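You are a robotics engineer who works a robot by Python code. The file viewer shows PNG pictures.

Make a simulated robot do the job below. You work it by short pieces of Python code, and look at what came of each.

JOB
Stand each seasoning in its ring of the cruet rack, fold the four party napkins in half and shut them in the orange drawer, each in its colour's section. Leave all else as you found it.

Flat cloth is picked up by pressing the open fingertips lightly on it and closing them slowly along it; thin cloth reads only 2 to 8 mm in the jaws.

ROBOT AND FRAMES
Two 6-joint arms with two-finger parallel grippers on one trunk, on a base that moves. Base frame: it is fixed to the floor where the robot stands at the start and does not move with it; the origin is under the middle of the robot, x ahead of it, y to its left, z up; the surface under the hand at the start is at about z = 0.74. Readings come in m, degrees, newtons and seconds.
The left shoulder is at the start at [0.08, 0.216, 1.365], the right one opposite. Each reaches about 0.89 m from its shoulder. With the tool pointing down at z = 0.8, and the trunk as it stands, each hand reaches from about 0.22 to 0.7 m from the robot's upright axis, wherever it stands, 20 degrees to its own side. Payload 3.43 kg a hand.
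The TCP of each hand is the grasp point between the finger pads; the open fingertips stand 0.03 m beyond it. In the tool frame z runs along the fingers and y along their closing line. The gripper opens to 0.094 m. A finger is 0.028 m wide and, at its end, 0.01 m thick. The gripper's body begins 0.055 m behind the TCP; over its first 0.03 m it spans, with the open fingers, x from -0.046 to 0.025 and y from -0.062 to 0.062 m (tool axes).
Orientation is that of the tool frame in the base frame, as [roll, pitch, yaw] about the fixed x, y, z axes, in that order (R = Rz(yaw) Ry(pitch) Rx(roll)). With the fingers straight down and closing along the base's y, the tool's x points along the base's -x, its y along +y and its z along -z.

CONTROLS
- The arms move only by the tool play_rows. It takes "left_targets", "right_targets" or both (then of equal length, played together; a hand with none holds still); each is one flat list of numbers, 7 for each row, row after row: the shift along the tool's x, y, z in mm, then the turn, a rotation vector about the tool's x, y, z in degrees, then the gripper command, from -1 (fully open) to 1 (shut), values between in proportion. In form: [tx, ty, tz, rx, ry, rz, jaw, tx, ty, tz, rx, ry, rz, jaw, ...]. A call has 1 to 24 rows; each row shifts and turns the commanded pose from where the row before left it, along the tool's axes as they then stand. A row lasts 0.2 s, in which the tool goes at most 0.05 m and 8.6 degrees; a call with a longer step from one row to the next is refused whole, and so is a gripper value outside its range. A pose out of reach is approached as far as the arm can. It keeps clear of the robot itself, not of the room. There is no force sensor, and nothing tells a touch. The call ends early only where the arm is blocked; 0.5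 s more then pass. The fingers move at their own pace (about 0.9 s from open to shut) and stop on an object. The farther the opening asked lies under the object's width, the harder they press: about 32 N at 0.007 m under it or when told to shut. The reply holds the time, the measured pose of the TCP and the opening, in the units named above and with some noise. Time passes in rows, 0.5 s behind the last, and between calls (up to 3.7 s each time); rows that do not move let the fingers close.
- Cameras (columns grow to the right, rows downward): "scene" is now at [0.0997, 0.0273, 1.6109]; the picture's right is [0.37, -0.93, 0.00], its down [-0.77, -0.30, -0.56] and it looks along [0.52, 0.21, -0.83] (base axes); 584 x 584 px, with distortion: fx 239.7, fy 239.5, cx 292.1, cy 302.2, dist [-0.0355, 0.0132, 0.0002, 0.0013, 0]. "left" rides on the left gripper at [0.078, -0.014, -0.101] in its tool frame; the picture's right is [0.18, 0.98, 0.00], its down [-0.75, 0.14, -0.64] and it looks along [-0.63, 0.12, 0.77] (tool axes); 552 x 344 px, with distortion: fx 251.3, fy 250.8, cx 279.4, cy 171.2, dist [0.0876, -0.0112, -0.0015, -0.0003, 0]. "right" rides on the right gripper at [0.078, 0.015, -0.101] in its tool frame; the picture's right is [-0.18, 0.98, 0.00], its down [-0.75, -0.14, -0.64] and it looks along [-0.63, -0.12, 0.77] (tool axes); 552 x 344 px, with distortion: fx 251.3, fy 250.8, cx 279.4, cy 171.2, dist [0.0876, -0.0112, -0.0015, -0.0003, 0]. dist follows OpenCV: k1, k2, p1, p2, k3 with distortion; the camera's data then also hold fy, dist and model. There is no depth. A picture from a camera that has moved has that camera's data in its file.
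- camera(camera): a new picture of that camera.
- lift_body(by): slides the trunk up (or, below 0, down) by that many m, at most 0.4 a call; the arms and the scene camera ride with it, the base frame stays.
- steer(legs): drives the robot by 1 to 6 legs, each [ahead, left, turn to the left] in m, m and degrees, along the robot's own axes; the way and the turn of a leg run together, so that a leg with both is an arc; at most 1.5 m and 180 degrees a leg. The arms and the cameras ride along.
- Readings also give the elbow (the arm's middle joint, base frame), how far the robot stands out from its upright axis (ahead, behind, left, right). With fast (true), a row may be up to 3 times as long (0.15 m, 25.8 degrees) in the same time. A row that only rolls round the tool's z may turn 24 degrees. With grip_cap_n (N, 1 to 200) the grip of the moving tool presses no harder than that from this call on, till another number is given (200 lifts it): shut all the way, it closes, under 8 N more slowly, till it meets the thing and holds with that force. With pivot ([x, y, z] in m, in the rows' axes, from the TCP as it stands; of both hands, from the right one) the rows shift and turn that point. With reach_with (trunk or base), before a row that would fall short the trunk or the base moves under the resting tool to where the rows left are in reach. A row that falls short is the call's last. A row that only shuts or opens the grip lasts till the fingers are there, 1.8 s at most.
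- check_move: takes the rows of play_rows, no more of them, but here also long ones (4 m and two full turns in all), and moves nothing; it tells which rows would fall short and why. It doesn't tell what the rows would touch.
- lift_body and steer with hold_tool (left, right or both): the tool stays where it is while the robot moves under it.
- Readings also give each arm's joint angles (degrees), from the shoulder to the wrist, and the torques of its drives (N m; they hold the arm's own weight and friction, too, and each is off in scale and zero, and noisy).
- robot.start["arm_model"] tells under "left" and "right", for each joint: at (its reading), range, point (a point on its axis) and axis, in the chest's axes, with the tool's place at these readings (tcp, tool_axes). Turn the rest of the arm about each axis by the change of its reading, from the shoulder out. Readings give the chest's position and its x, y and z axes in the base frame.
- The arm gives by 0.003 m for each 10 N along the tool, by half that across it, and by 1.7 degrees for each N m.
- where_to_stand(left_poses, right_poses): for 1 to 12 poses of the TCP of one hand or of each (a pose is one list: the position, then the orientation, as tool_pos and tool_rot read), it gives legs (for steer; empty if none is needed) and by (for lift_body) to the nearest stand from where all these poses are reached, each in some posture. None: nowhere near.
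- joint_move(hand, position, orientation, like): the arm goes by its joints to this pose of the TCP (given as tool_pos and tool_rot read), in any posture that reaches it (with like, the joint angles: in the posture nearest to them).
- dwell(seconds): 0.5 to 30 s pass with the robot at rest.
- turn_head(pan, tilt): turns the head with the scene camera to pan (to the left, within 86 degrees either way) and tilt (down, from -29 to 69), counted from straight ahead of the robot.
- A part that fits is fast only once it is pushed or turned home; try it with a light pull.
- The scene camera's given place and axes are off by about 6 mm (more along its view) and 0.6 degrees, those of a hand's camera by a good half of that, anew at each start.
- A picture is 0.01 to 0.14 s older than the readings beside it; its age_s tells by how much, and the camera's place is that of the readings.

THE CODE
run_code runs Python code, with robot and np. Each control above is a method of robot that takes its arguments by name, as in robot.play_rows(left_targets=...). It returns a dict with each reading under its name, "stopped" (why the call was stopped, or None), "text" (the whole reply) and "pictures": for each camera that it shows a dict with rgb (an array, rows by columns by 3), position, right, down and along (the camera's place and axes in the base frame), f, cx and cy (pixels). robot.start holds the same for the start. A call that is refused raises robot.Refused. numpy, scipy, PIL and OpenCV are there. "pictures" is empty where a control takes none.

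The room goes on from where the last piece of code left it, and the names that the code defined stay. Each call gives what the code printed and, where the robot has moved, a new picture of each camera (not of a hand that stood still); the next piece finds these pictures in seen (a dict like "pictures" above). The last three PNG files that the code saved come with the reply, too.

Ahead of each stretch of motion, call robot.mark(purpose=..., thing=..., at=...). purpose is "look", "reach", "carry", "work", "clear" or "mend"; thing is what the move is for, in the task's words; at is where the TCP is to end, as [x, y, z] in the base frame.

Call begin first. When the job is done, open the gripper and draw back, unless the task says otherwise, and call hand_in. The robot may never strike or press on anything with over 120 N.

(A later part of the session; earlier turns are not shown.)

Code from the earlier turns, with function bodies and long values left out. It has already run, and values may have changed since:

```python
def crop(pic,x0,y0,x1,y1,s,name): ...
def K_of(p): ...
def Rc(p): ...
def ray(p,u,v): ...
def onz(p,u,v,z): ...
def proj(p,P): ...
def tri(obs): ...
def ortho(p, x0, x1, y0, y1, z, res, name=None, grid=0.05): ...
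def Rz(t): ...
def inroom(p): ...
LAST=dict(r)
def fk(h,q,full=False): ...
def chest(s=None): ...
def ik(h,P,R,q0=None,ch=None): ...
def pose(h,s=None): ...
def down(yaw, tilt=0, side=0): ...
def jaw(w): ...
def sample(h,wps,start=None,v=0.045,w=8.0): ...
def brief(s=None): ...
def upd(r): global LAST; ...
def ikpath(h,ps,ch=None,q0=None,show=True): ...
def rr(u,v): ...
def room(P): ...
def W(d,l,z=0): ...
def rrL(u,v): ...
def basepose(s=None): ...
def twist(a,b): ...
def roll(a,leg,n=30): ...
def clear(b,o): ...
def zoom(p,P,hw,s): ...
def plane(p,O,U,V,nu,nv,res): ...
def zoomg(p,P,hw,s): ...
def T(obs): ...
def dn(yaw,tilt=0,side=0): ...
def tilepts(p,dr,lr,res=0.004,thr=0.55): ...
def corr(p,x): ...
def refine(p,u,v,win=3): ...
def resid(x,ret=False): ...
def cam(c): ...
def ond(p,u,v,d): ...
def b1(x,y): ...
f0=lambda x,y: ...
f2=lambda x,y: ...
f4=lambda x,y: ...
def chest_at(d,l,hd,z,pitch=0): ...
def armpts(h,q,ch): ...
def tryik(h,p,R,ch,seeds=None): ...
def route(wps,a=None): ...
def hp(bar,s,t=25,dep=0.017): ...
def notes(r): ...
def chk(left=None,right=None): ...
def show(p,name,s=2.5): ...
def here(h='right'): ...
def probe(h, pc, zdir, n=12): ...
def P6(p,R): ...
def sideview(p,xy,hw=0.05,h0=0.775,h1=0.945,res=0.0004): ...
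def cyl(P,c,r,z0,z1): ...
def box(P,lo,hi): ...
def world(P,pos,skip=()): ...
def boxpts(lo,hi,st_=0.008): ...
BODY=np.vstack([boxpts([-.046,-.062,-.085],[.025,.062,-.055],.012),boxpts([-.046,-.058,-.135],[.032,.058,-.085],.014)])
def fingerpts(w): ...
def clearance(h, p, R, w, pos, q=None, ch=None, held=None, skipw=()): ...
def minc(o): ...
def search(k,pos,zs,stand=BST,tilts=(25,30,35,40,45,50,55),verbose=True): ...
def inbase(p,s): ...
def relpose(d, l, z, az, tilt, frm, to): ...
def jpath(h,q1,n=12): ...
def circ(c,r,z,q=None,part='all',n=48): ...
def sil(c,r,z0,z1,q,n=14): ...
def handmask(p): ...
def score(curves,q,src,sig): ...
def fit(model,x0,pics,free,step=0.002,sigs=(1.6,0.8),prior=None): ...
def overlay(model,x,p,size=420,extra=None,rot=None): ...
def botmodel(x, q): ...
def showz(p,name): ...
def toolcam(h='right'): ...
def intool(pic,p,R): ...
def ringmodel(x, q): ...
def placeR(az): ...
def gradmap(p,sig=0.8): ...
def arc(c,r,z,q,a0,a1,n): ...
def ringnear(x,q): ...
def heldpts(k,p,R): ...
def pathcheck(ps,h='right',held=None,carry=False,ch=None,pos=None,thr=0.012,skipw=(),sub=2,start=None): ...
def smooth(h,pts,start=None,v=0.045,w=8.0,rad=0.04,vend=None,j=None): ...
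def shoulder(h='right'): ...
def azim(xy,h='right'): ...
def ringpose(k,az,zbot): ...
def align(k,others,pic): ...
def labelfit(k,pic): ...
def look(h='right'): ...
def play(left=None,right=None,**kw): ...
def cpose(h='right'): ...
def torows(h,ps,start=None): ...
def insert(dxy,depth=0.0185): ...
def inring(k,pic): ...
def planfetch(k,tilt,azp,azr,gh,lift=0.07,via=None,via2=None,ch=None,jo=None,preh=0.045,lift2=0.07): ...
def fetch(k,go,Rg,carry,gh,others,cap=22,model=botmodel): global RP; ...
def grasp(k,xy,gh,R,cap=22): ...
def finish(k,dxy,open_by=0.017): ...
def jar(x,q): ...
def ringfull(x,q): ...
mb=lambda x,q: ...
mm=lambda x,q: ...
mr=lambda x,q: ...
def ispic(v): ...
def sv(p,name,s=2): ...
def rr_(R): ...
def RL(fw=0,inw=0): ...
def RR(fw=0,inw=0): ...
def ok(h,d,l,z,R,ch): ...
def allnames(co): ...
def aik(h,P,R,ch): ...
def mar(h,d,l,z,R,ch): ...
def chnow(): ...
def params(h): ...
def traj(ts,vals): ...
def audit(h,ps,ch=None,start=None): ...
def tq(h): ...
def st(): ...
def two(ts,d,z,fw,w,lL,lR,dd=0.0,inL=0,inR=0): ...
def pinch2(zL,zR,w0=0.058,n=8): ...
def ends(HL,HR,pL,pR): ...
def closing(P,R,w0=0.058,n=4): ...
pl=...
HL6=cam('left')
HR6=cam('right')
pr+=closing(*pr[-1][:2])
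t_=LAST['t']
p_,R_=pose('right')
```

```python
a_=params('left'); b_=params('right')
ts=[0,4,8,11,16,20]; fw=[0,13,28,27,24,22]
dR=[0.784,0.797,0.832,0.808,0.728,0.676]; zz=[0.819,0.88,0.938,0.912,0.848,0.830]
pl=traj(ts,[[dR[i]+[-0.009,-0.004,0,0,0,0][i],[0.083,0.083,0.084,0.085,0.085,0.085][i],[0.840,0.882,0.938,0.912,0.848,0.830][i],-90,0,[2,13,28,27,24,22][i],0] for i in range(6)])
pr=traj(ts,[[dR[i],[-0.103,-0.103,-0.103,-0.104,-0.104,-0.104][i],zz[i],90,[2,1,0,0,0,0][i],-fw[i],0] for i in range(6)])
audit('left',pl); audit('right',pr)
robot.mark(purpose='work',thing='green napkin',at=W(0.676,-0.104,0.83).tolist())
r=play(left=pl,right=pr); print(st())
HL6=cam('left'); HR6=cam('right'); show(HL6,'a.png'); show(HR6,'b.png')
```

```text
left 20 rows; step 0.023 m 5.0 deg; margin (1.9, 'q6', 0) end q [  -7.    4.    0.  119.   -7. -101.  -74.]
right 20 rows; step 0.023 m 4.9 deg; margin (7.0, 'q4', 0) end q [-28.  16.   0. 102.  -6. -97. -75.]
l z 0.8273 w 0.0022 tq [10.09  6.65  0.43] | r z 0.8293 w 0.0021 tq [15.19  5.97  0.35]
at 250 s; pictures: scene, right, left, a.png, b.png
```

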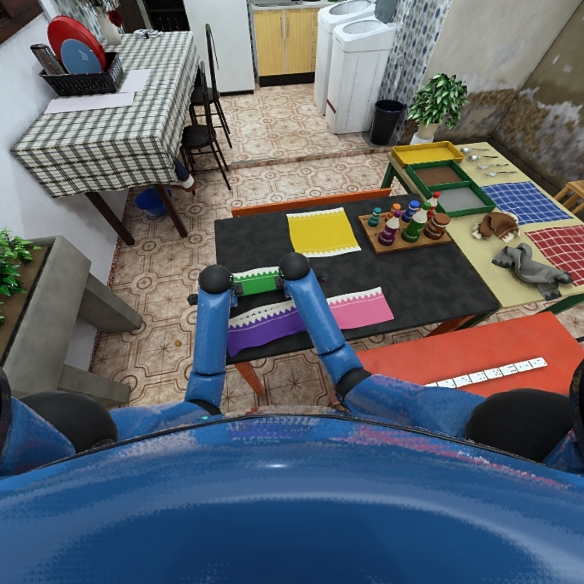

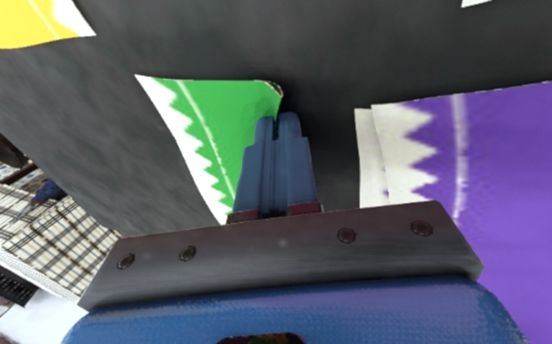

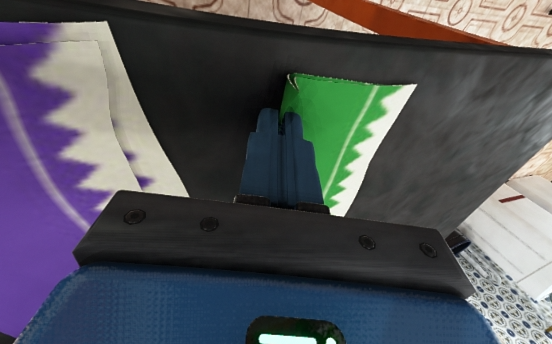

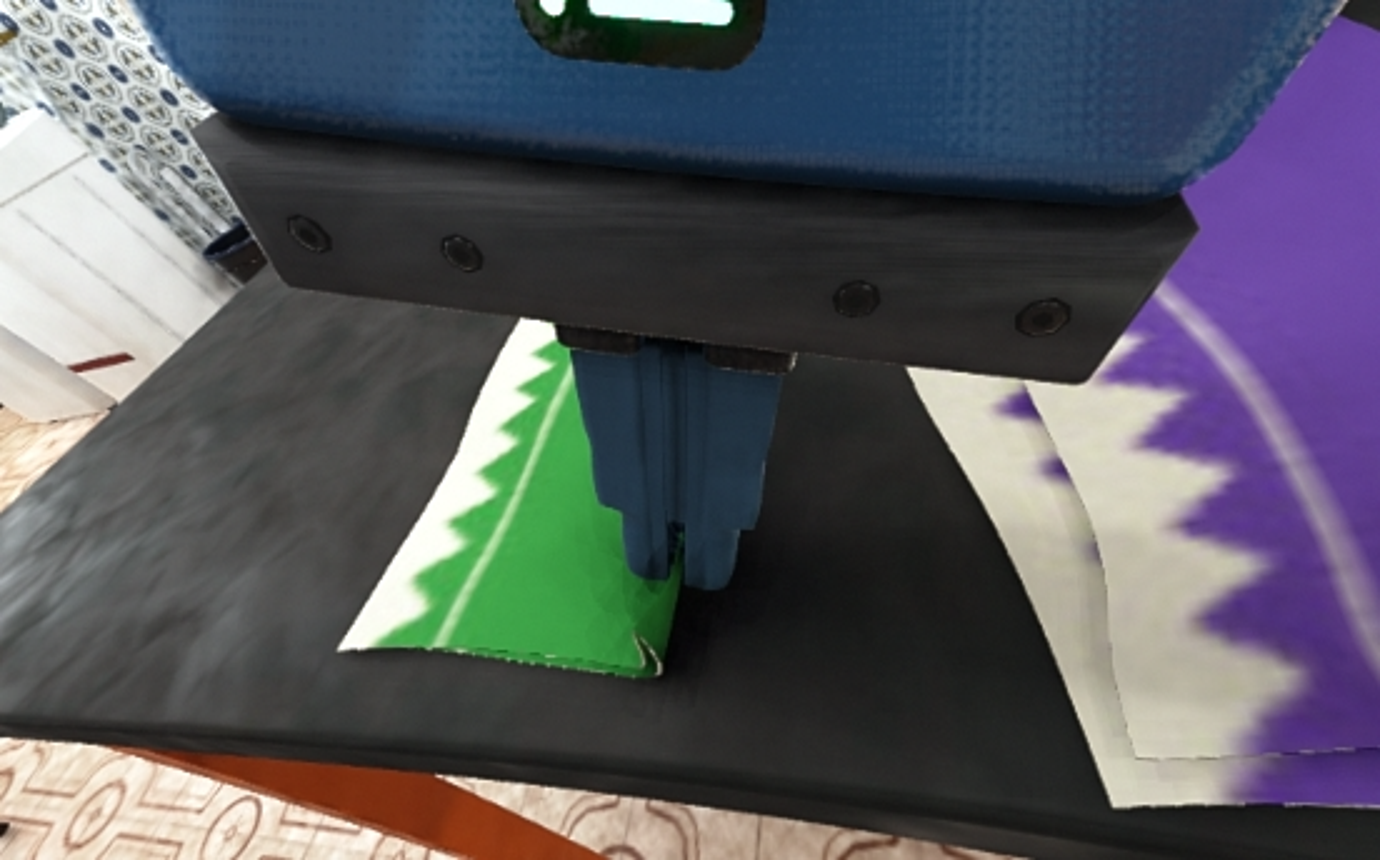

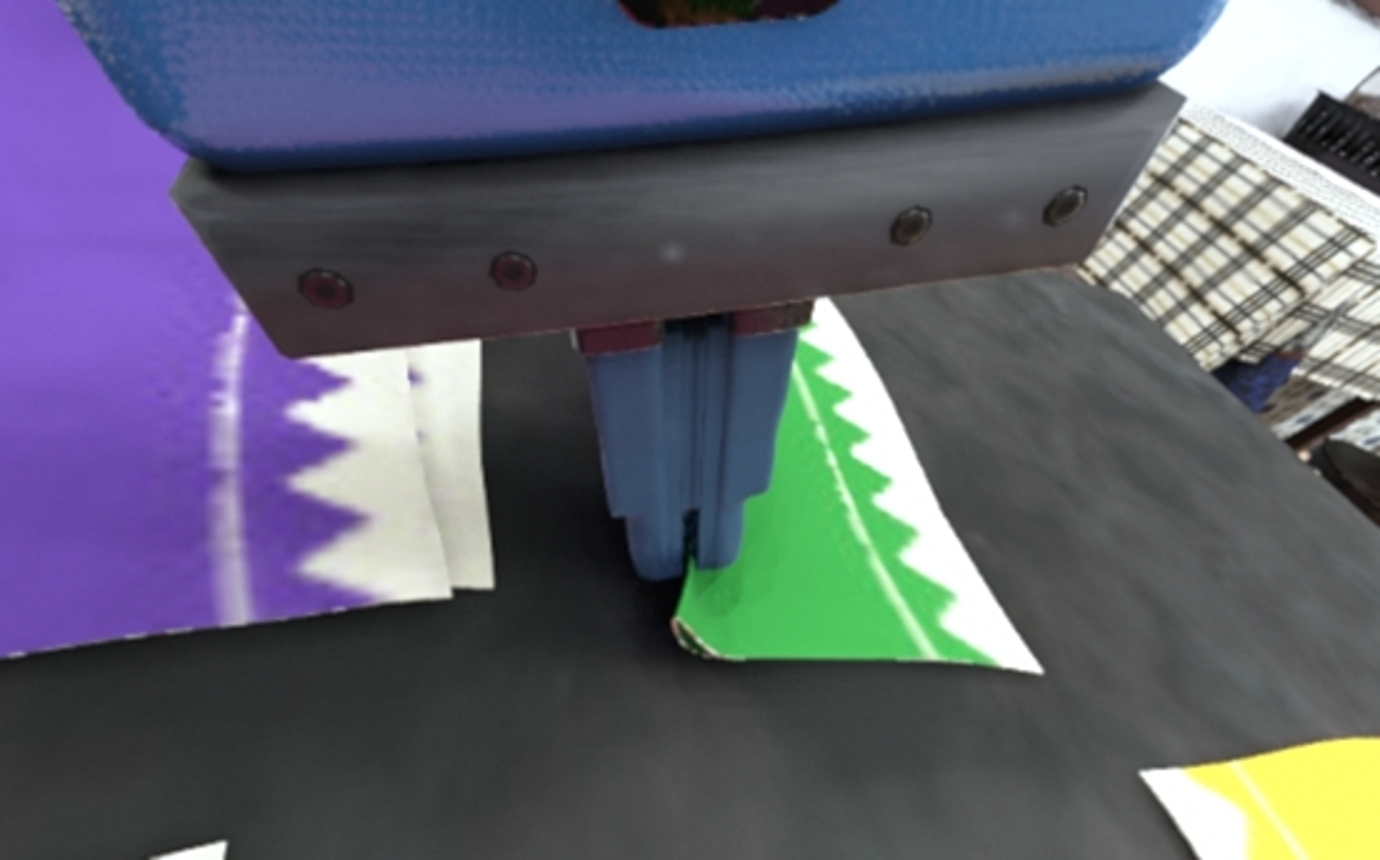

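```python
ts=[0,1,4,6,11,15,16]
pl=traj(ts,[[0.676,0.085,0.830,-90,0,22,0],[0.676,0.085,0.830,-90,0,22,0.03],[0.660,0.085,0.842,-90,0,18,0.034],[0.668,0.075,0.864,-90,0,18,0.03],[0.775,-0.11,0.865,-90,7,24,0.012],[0.830,-0.197,0.828,-90,10,25,0.008],[0.831,-0.197,0.8225,-90,10,25,0.008]])
pr=traj(ts,[[0.676,-0.104,0.830,90,0,-22,0],[0.676,-0.104,0.830,90,0,-22,0.03],[0.660,-0.104,0.842,90,0,-18,0.034],[0.668,-0.114,0.864,90,0,-18,0.03],[0.770,-0.29,0.865,90,0,-24,0.012],[0.826,-0.355,0.826,90,0,-24,0.008],[0.827,-0.355,0.8205,90,0,-24,0.008]])
audit('left',pl); audit('right',pr); print(pathcheck(pr,'right',thr=0.05))
pl2,pr2=two([0,1,9,10,11,14,17],[0.827,0.818,0.666,0.659,0.661,0.72,0.760],[0.8205,0.8205,0.8205,0.8205,0.830,0.848,0.845],[24,24,24,24,23,11,2],[0.008,0.008,0.008,0.008,0.008,0.03,0.058],-0.197,[-0.355,-0.355,-0.355,-0.355,-0.355,-0.368,-0.375],dd=0.004,inL=10)
audit('left',pl2,start=pl[-1]); audit('right',pr2,start=pr[-1]); print(pathcheck(pr2,'right',thr=0.05,start=pr[-1][:2]))
print(BODY.shape, BODY.min(0), BODY.max(0))
```

```text
left 16 rows; step 0.053 m 2.5 deg; margin (3.1, 'q6', 5) end q [-25.  43.   0.  55.  -7. -71. -55.]
right 16 rows; step 0.051 m 1.9 deg; margin (8.3, 'q6', 5) end q [   1.   39.    0.   63.    5.  -78. -103.]
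rows 16 ik 0.0 q2min 16 q4min 62.8 q6min -107 {'fing:table': (-0.004, 15)}
(np.True_, {'fing:table': (-0.004, 15)})
left 17 rows; step 0.025 m 4.7 deg; margin (8.4, 'q4', 0) end q [-25.  45.   0.  57.   7. -95. -53.]
right 17 rows; step 0.026 m 4.7 deg; margin (9.9, 'q6', 14) end q [   3.   42.    0.   64.    1. -104. -104.]
rows 17 ik 0.0 q2min 12 q4min 63.5 q6min -105 {'fing:table': (-0.004, 0)}
(np.True_, {'fing:table': (-0.004, 0)})
(466, 3) [-0.046 -0.062 -0.135] [ 0.032  0.062 -0.055]
at 250 s; pictures: none, as the robot has not moved
```

```python
ts=[0,1,4,6,12,16,17]
pl=traj(ts,[[0.676,0.085,0.830,-90,0,22,0],[0.676,0.085,0.830,-90,0,22,0.03],[0.660,0.085,0.842,-90,0,18,0.034],[0.668,0.075,0.864,-90,0,18,0.03],[0.775,-0.11,0.865,-90,7,24,0.012],[0.830,-0.197,0.828,-90,10,25,0.008],[0.831,-0.197,0.8225,-90,10,24,0.008]])
pr=traj(ts,[[0.676,-0.104,0.830,90,0,-22,0],[0.676,-0.104,0.830,90,0,-22,0.03],[0.660,-0.104,0.842,90,0,-18,0.034],[0.668,-0.114,0.864,90,0,-18,0.03],[0.770,-0.29,0.865,90,0,-24,0.012],[0.826,-0.355,0.826,90,0,-24,0.008],[0.827,-0.355,0.8205,90,0,-24,0.008]])
audit('left',pl); audit('right',pr)
robot.mark(purpose='reach',thing='yellow napkin',at=W(0.827,-0.355,0.8205).tolist())
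r=play(left=pl,right=pr); print(st()); assert not r['bad']
pl2=traj([0,1,9,10,11,14,17],[[d_+0.004,-0.197,z_+dz_,-90,i_,f_,w_] for d_,z_,dz_,i_,f_,w_ in zip([0.827,0.818,0.666,0.659,0.661,0.72,0.758],[0.8205,0.8205,0.8205,0.8205,0.830,0.848,0.845],[0.0015]*5+[0,0],[10]*7,[24,24,24,24,23,11,2],[0.008,0.008,0.008,0.008,0.008,0.03,0.058])])
robot.mark(purpose='work',thing='yellow napkin',at=W(0.659,-0.355,0.8205).tolist())
r=play(left=pl2,right=pr2); print(st())
HL5=cam('left'); HR5=cam('right'); show(HL5,'a.png'); show(HR5,'b.png'); S8=cam('scene'); ortho(inroom(S8),0.42,1.12,-0.6,0.2,0.793,0.0008,'c.png',0.05);
```

```text
left 17 rows; step 0.044 m 2.1 deg; margin (3.1, 'q6', 5) end q [-25.  43.   0.  54.  -6. -72. -55.]
right 17 rows; step 0.043 m 1.9 deg; margin (8.3, 'q6', 5) end q [   1.   39.    0.   63.    5.  -78. -103.]
l z 0.8263 w 0.0099 tq [18.98  4.9   0.16] | r z 0.8239 w 0.0080 tq [19.32  4.55  0.82]
l z 0.8437 w 0.0577 tq [22.06  7.12  0.17] | r z 0.8451 w 0.0582 tq [21.79  6.37  0.14]
at 259 s; pictures: scene, right, left, a.png, b.png, c.png
```

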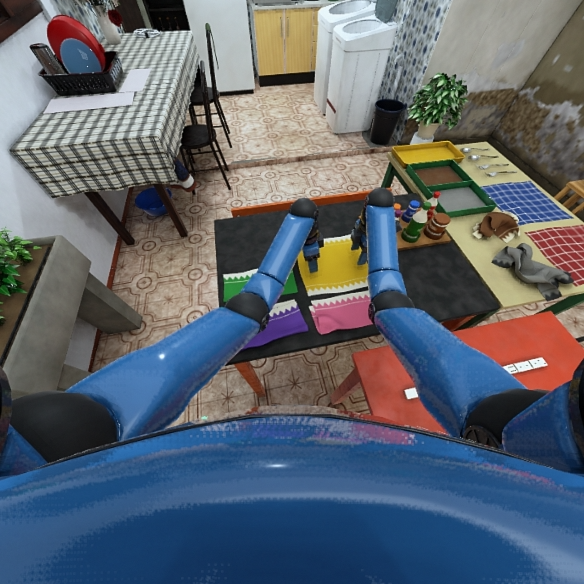

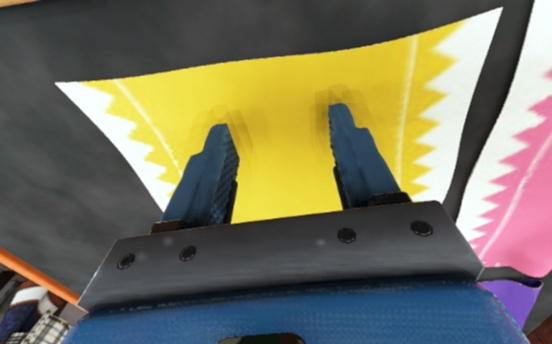

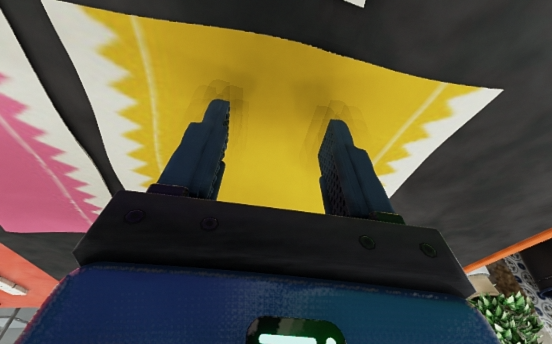

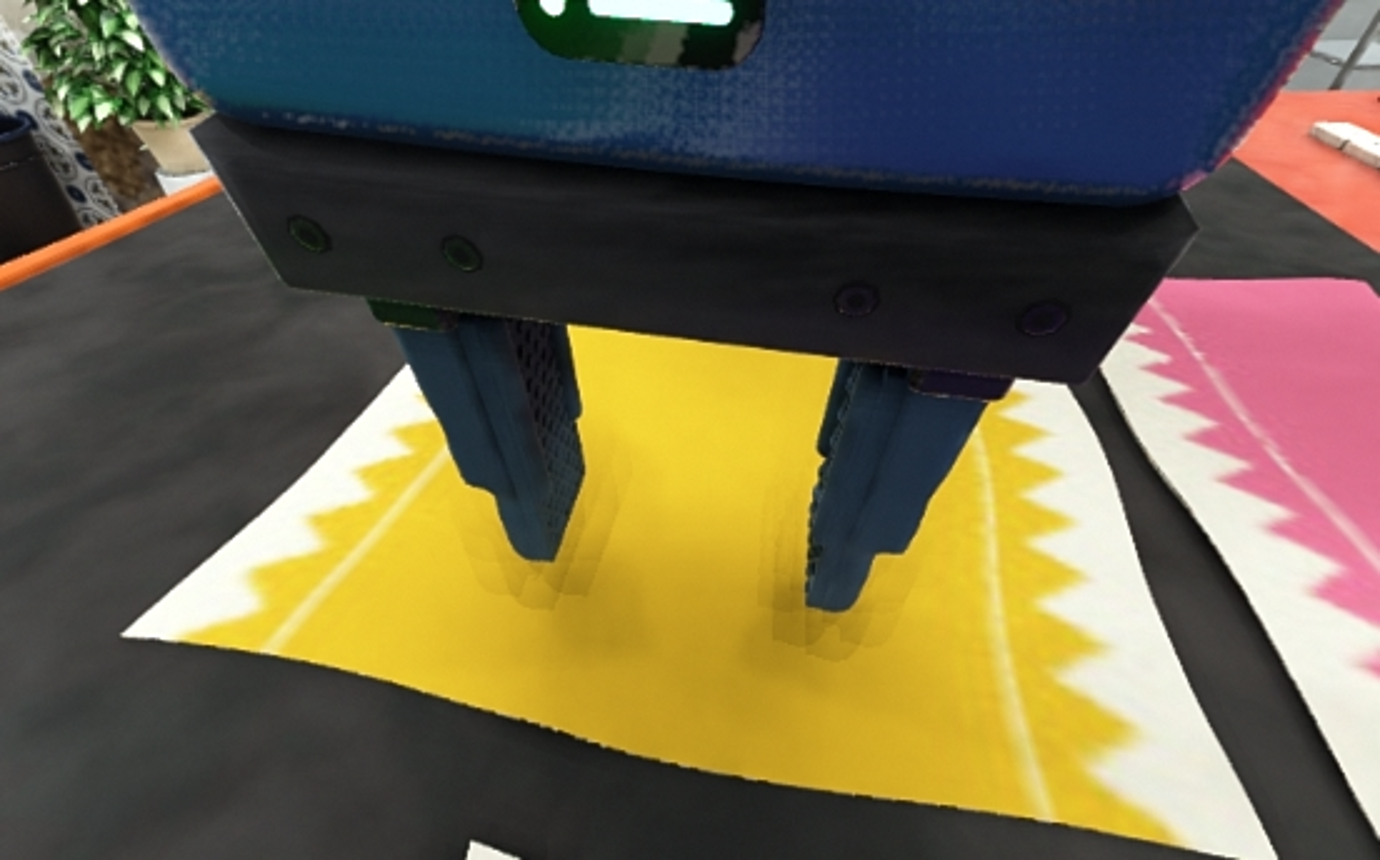

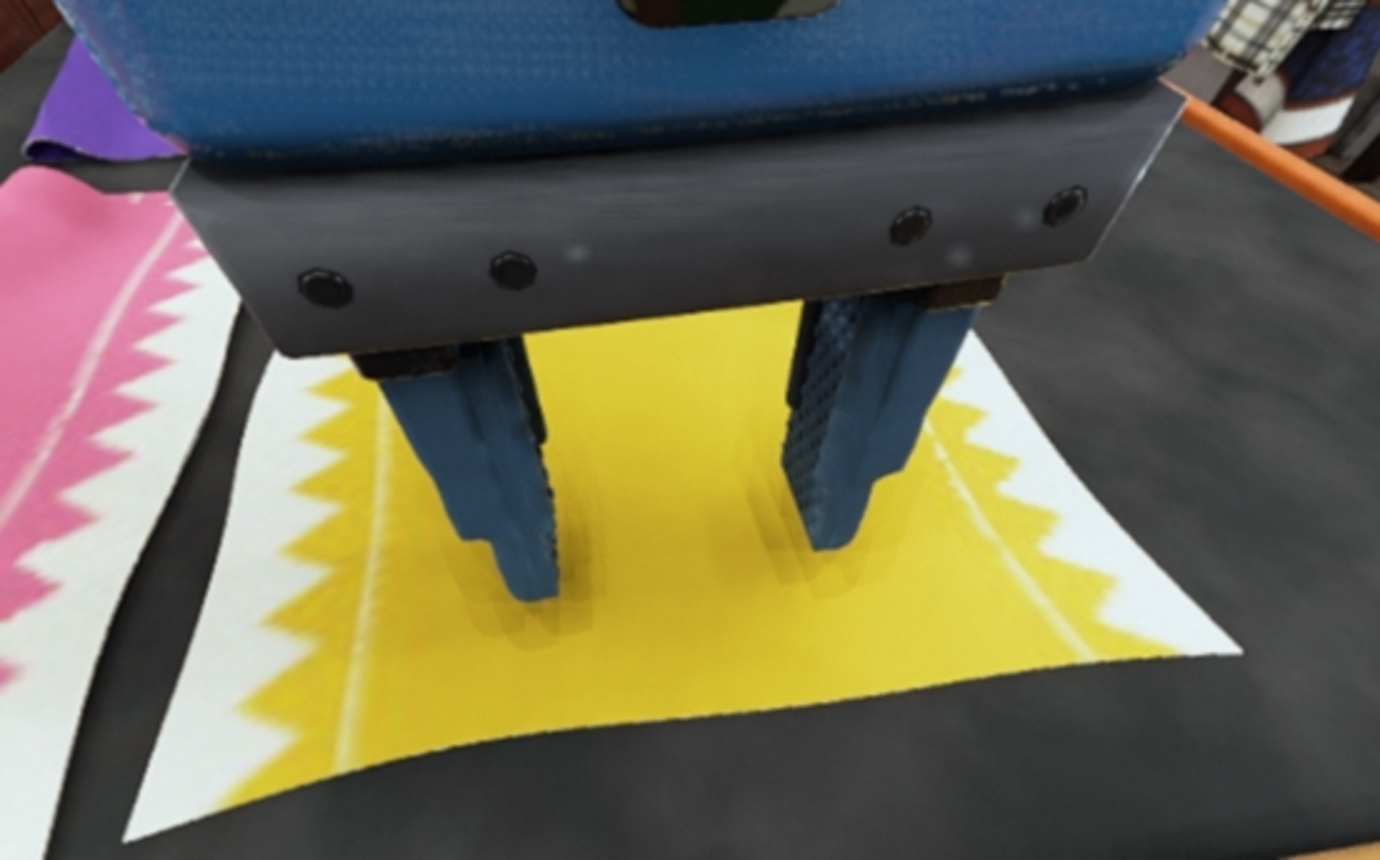

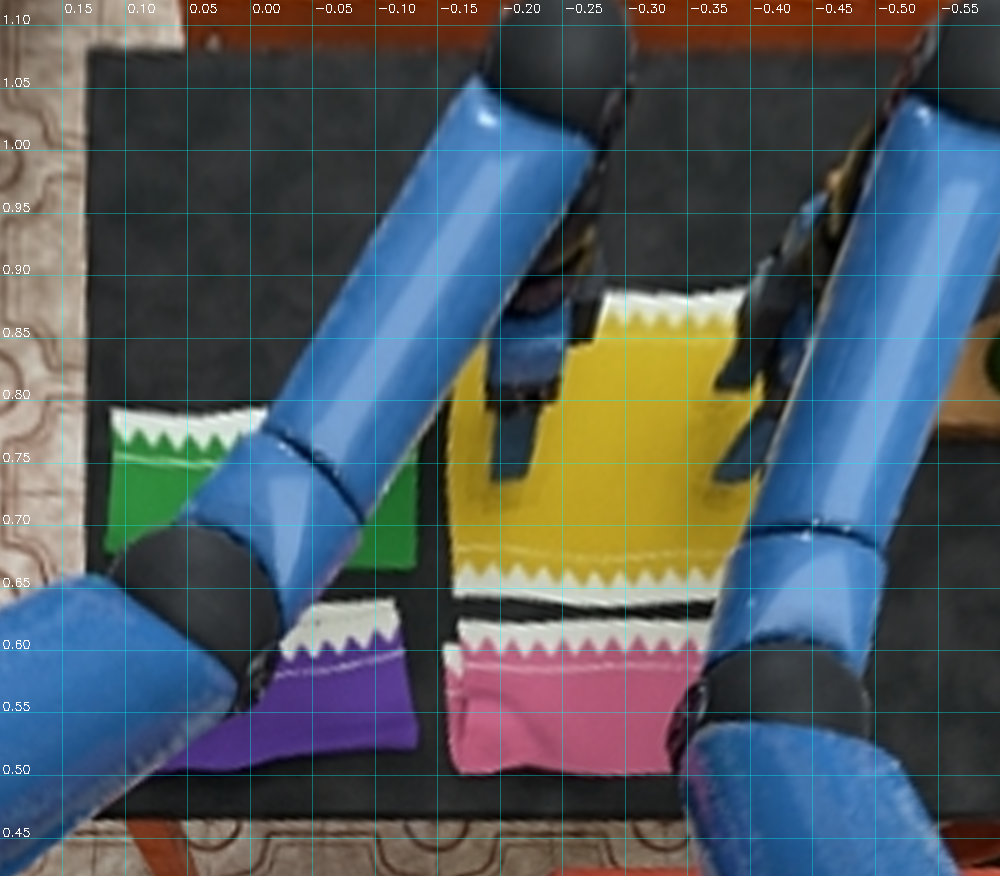

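```python
o=ends(HL5,HR5,[(120,636),(1279,863),(680,763)],[(1244,653),(122,843),(690,716)])
for h in ('left','right'):
    p_,R_=pose(h); print(h,np.round(room(p_),4),np.round(rr_(R_)[:,2],3),np.degrees(np.arcsin(R_[2,1])))
ch=chnow()
for d in (0.763,0.767):
    print(d,[np.round(mar('left',d,-0.190,0.8185,RL(0,i_),ch)[0],1) for i_ in (8,10,13,16)],[np.round(mar('right',d,-0.378,0.8185,RR(-0.5,i_),ch)[0],1) for i_ in (0,-3)])
```

```text
far [ 0.8945 -0.1678] near [ 0.6449 -0.1663] len 0.2496 mid [ 0.7697 -0.167 ] edge [ 0.756 -0.16 ]
far [ 0.8947 -0.4175] near [ 0.6433 -0.412 ] len 0.2515 mid [ 0.769  -0.4147] edge [ 0.756 -0.412]
left [ 0.762  -0.1961  0.8437] [ 0.03 -0.17 -0.98] 1.9708041963278424
right [ 0.7588 -0.3735  0.8451] [ 0.04  0.   -1.  ] -2.099987200349377
0.763 [np.float64(2.9), np.float64(4.6), np.float64(6.9), np.float64(8.9)] [np.float64(6.4), np.float64(7.4)]
0.767 [np.float64(1.3), np.float64(3.1), np.float64(5.4), np.float64(7.5)] [np.float64(4.6), np.float64(5.7)]
at 259 s; pictures: none, as the robot has not moved
```

```python
robot.mark(purpose='work',thing='yellow napkin',at=W(0.767,-0.379,0.819).tolist())
pl=traj([0,3,4],[[*params('left'),0.058],[0.767,-0.187,0.8225,-90,9,0,0.058],[0.767,-0.187,0.8195,-90,9,0,0.058]])
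pr=traj([0,4],[[*params('right'),0.058],[0.767,-0.379,0.831,90,0,0.4,0.058]])
pl+=closing(*pl[-1][:2]); pr+=[pr[-1]]*4
audit('left',pl); audit('right',pr)
t_=LAST['t']; r=play(left=pl,right=pr); print(LAST['t']-t_,st())
if LAST['left_gripper_width']>0.0012:
    r=play(left=traj([0,2],[[*params('left'),0],[0.767,-0.187,0.837,-90,9,0,0]])); print(st())
HL6=cam('left'); HR6=cam('right'); show(HL6,'a.png'); show(HR6,'b.png')
```

```text
left 8 rows; step 0.011 m 1.2 deg; margin (3.2, 'q4', 7) end q [-23.  46.   0.  51.   7. -92. -54.]
right 8 rows; step 0.004 m 0.6 deg; margin (6.6, 'q4', 3) end q [   3.   46.    0.   55.   -0. -101. -104.]
4.7999999999999545 l z 0.8221 w 0.0020 tq [19.57  5.01  0.84] | r z 0.8316 w 0.0582 tq [22.92  6.41  0.04]
l z 0.8365 w 0.0020 tq [23.39  6.6   0.17] | r z 0.8295 w 0.0582 tq [23.07  6.28  0.14]
at 264 s; pictures: scene, right, left, a.png, b.png
```

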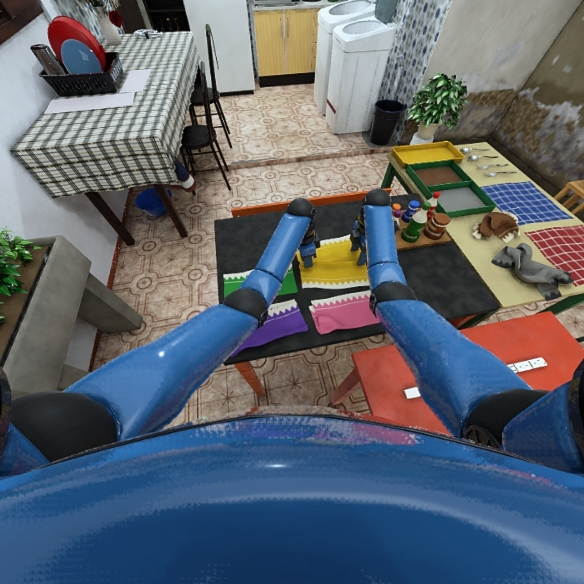

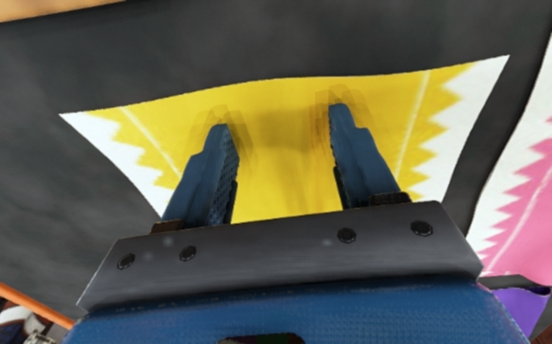

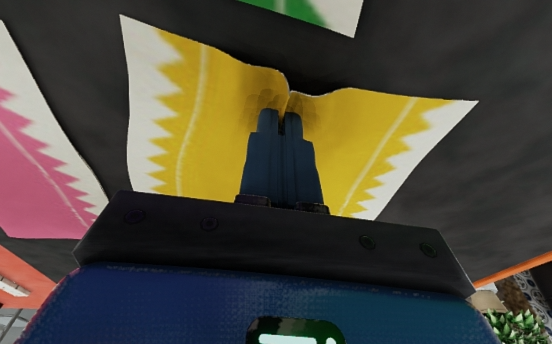

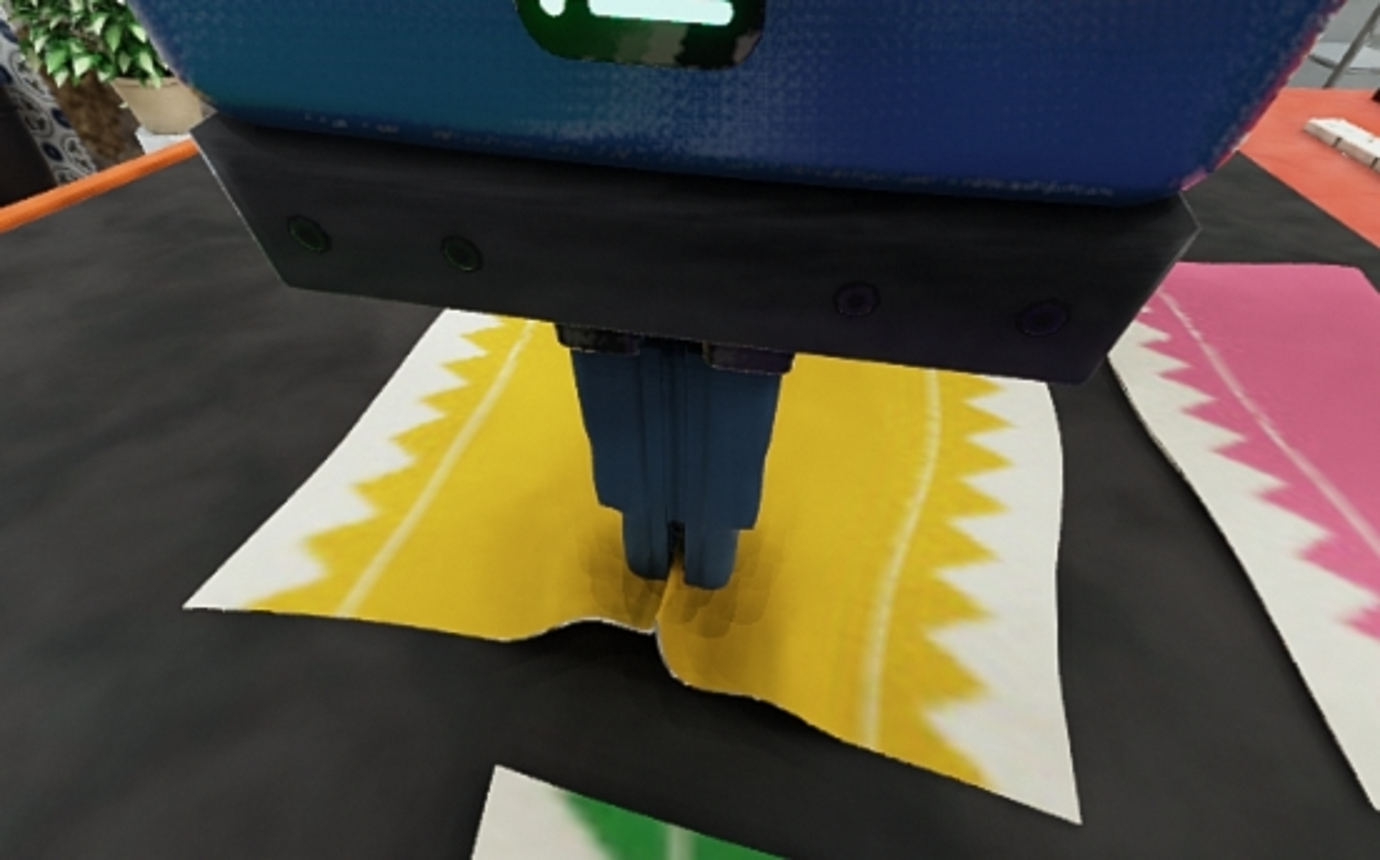

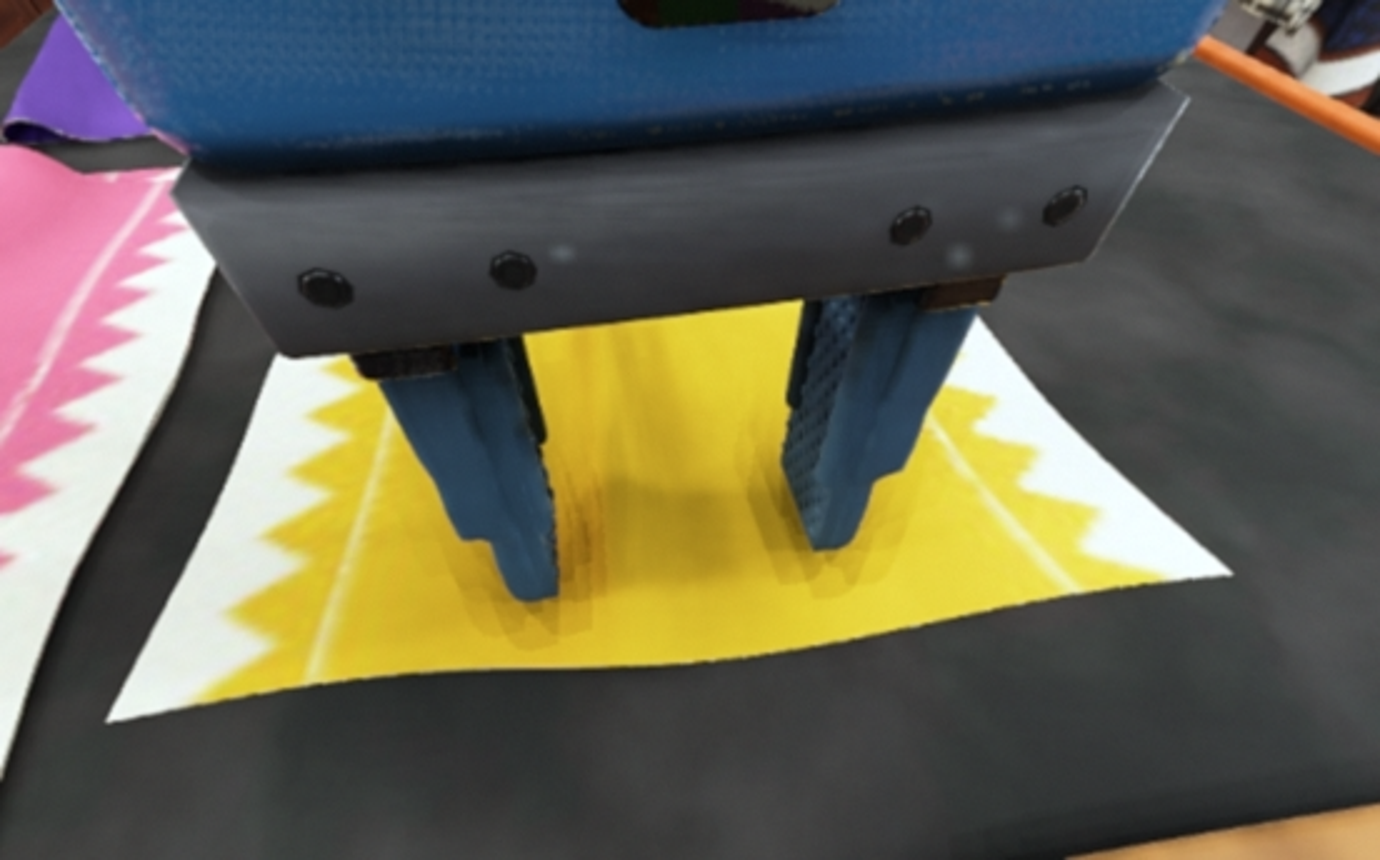

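```python
o=ends(HL6,HR6,[(181,607),(1081,825),(680,683)],[(1235,575),(105,724),(690,663)])
p_,R_=pose('right'); print(np.round(room(p_),4),np.degrees(np.arcsin(R_[2,1])))
dm=float(np.clip(o[1][0]-0.003,0.760,0.772)); lm=float(o[1][1]+0.031); print(dm,lm)
pr=traj([0,2,3],[[*params('right'),0.058],[dm,lm,0.8215,90,0,0.5,0.058],[dm,lm,0.8185,90,0,0.5,0.058]])
pr+=closing(*pr[-1][:2]); audit('right',pr)
r=play(right=pr); print(st())
show(cam('right'),'b.png')
```

```text
far [ 0.8774 -0.1602] near [ 0.6818 -0.1524] len 0.1958 mid [ 0.7796 -0.1563] edge [ 0.76  -0.163]
far [ 0.8949 -0.4093] near [ 0.6455 -0.3953] len 0.2498 mid [ 0.7702 -0.4023] edge [ 0.764 -0.408]
[ 0.7678 -0.3792  0.8295] 0.10000000000000078
0.7672 -0.3772
right 7 rows; step 0.005 m 0.1 deg; margin (4.6, 'q4', 2) end q [   3.   46.    0.   53.   -0.  -99. -104.]
l z 0.8364 w 0.0020 tq [ 2.284e+01  7.130e+00 -2.000e-02] | r z 0.8214 w 0.0019 tq [19.03  4.46 -0.15]
at 268 s; pictures: scene, right, b.png
```

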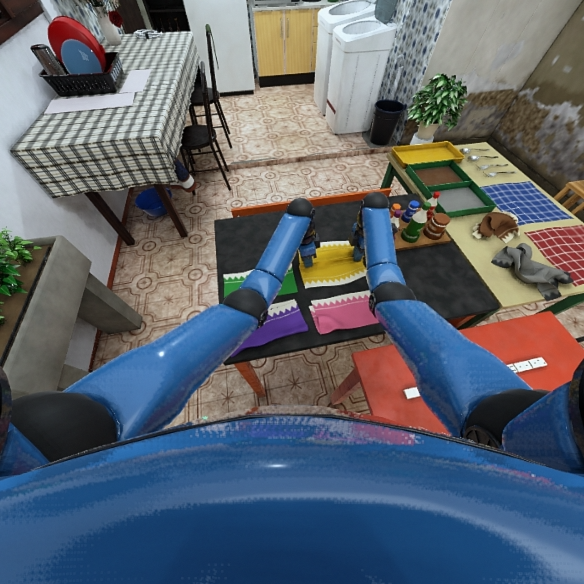

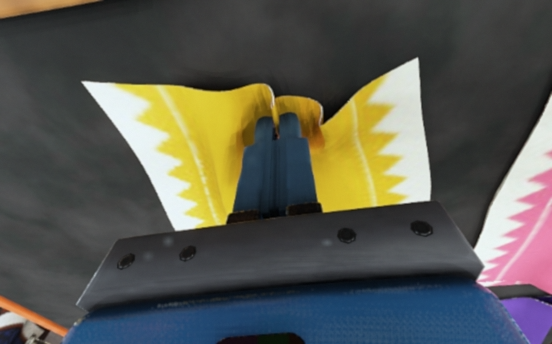

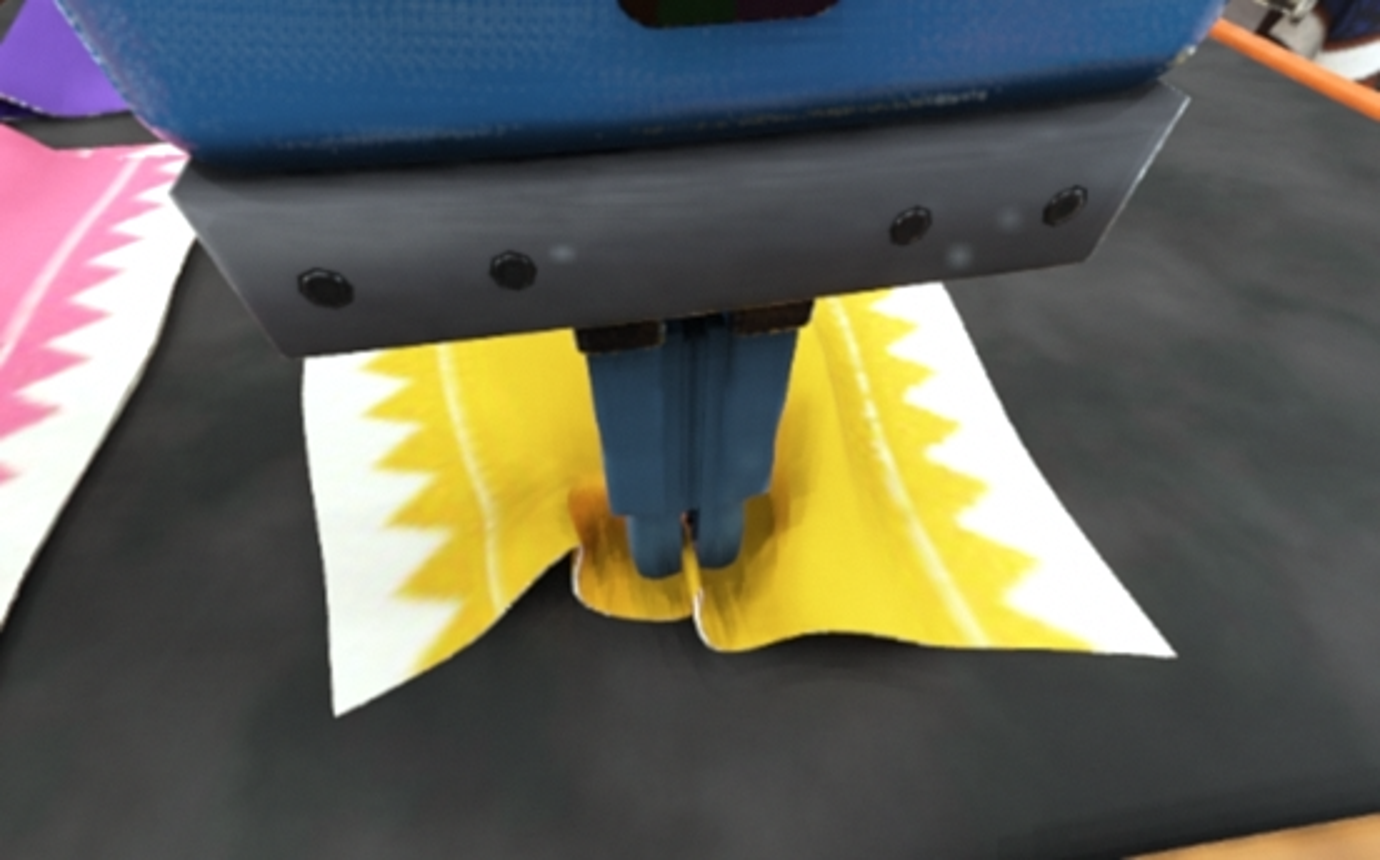

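```python
a_=params('left'); b_=params('right')
ts=[0,4,8]
pl=traj(ts,[[*a_,0],[0.787,-0.188,0.882,-90,7,13,0],[0.826,-0.189,0.938,-90,4,28,0]])
pr=traj(ts,[[*b_,0],[0.787,-0.377,0.88,90,0,-13,0],[0.826,-0.378,0.938,90,0,-28,0]])
audit('left',pl); audit('right',pr); print(pathcheck(pr,'right',thr=0.04))
robot.mark(purpose='work',thing='yellow napkin',at=W(0.826,-0.378,0.938).tolist())
r=play(left=pl,right=pr); print(st())
show(cam('left'),'a.png'); show(cam('right'),'b.png'); S8=cam('scene'); crop(S8,210,180,430,350,5,'c.png')
```

```text
left 8 rows; step 0.019 m 4.0 deg; margin (9.1, 'q4', 0) end q [-27.  46.   0.  69. -14. -90. -55.]
right 8 rows; step 0.018 m 3.9 deg; margin (10.2, 'q4', 0) end q [   4.   42.    0.   77.    7.  -92. -103.]
rows 8 ik 0.0 q2min 42 q4min 56.3 q6min -100 {'fing:table': (0.007, 0)}
(np.True_, {'fing:table': (0.007, 0)})
l z 0.9359 w 0.0020 tq [22.74  6.88  0.45] | r z 0.9369 w 0.0019 tq [22.27  6.43  0.68]
at 271 s; pictures: scene, right, left, a.png, b.png, c.png
```

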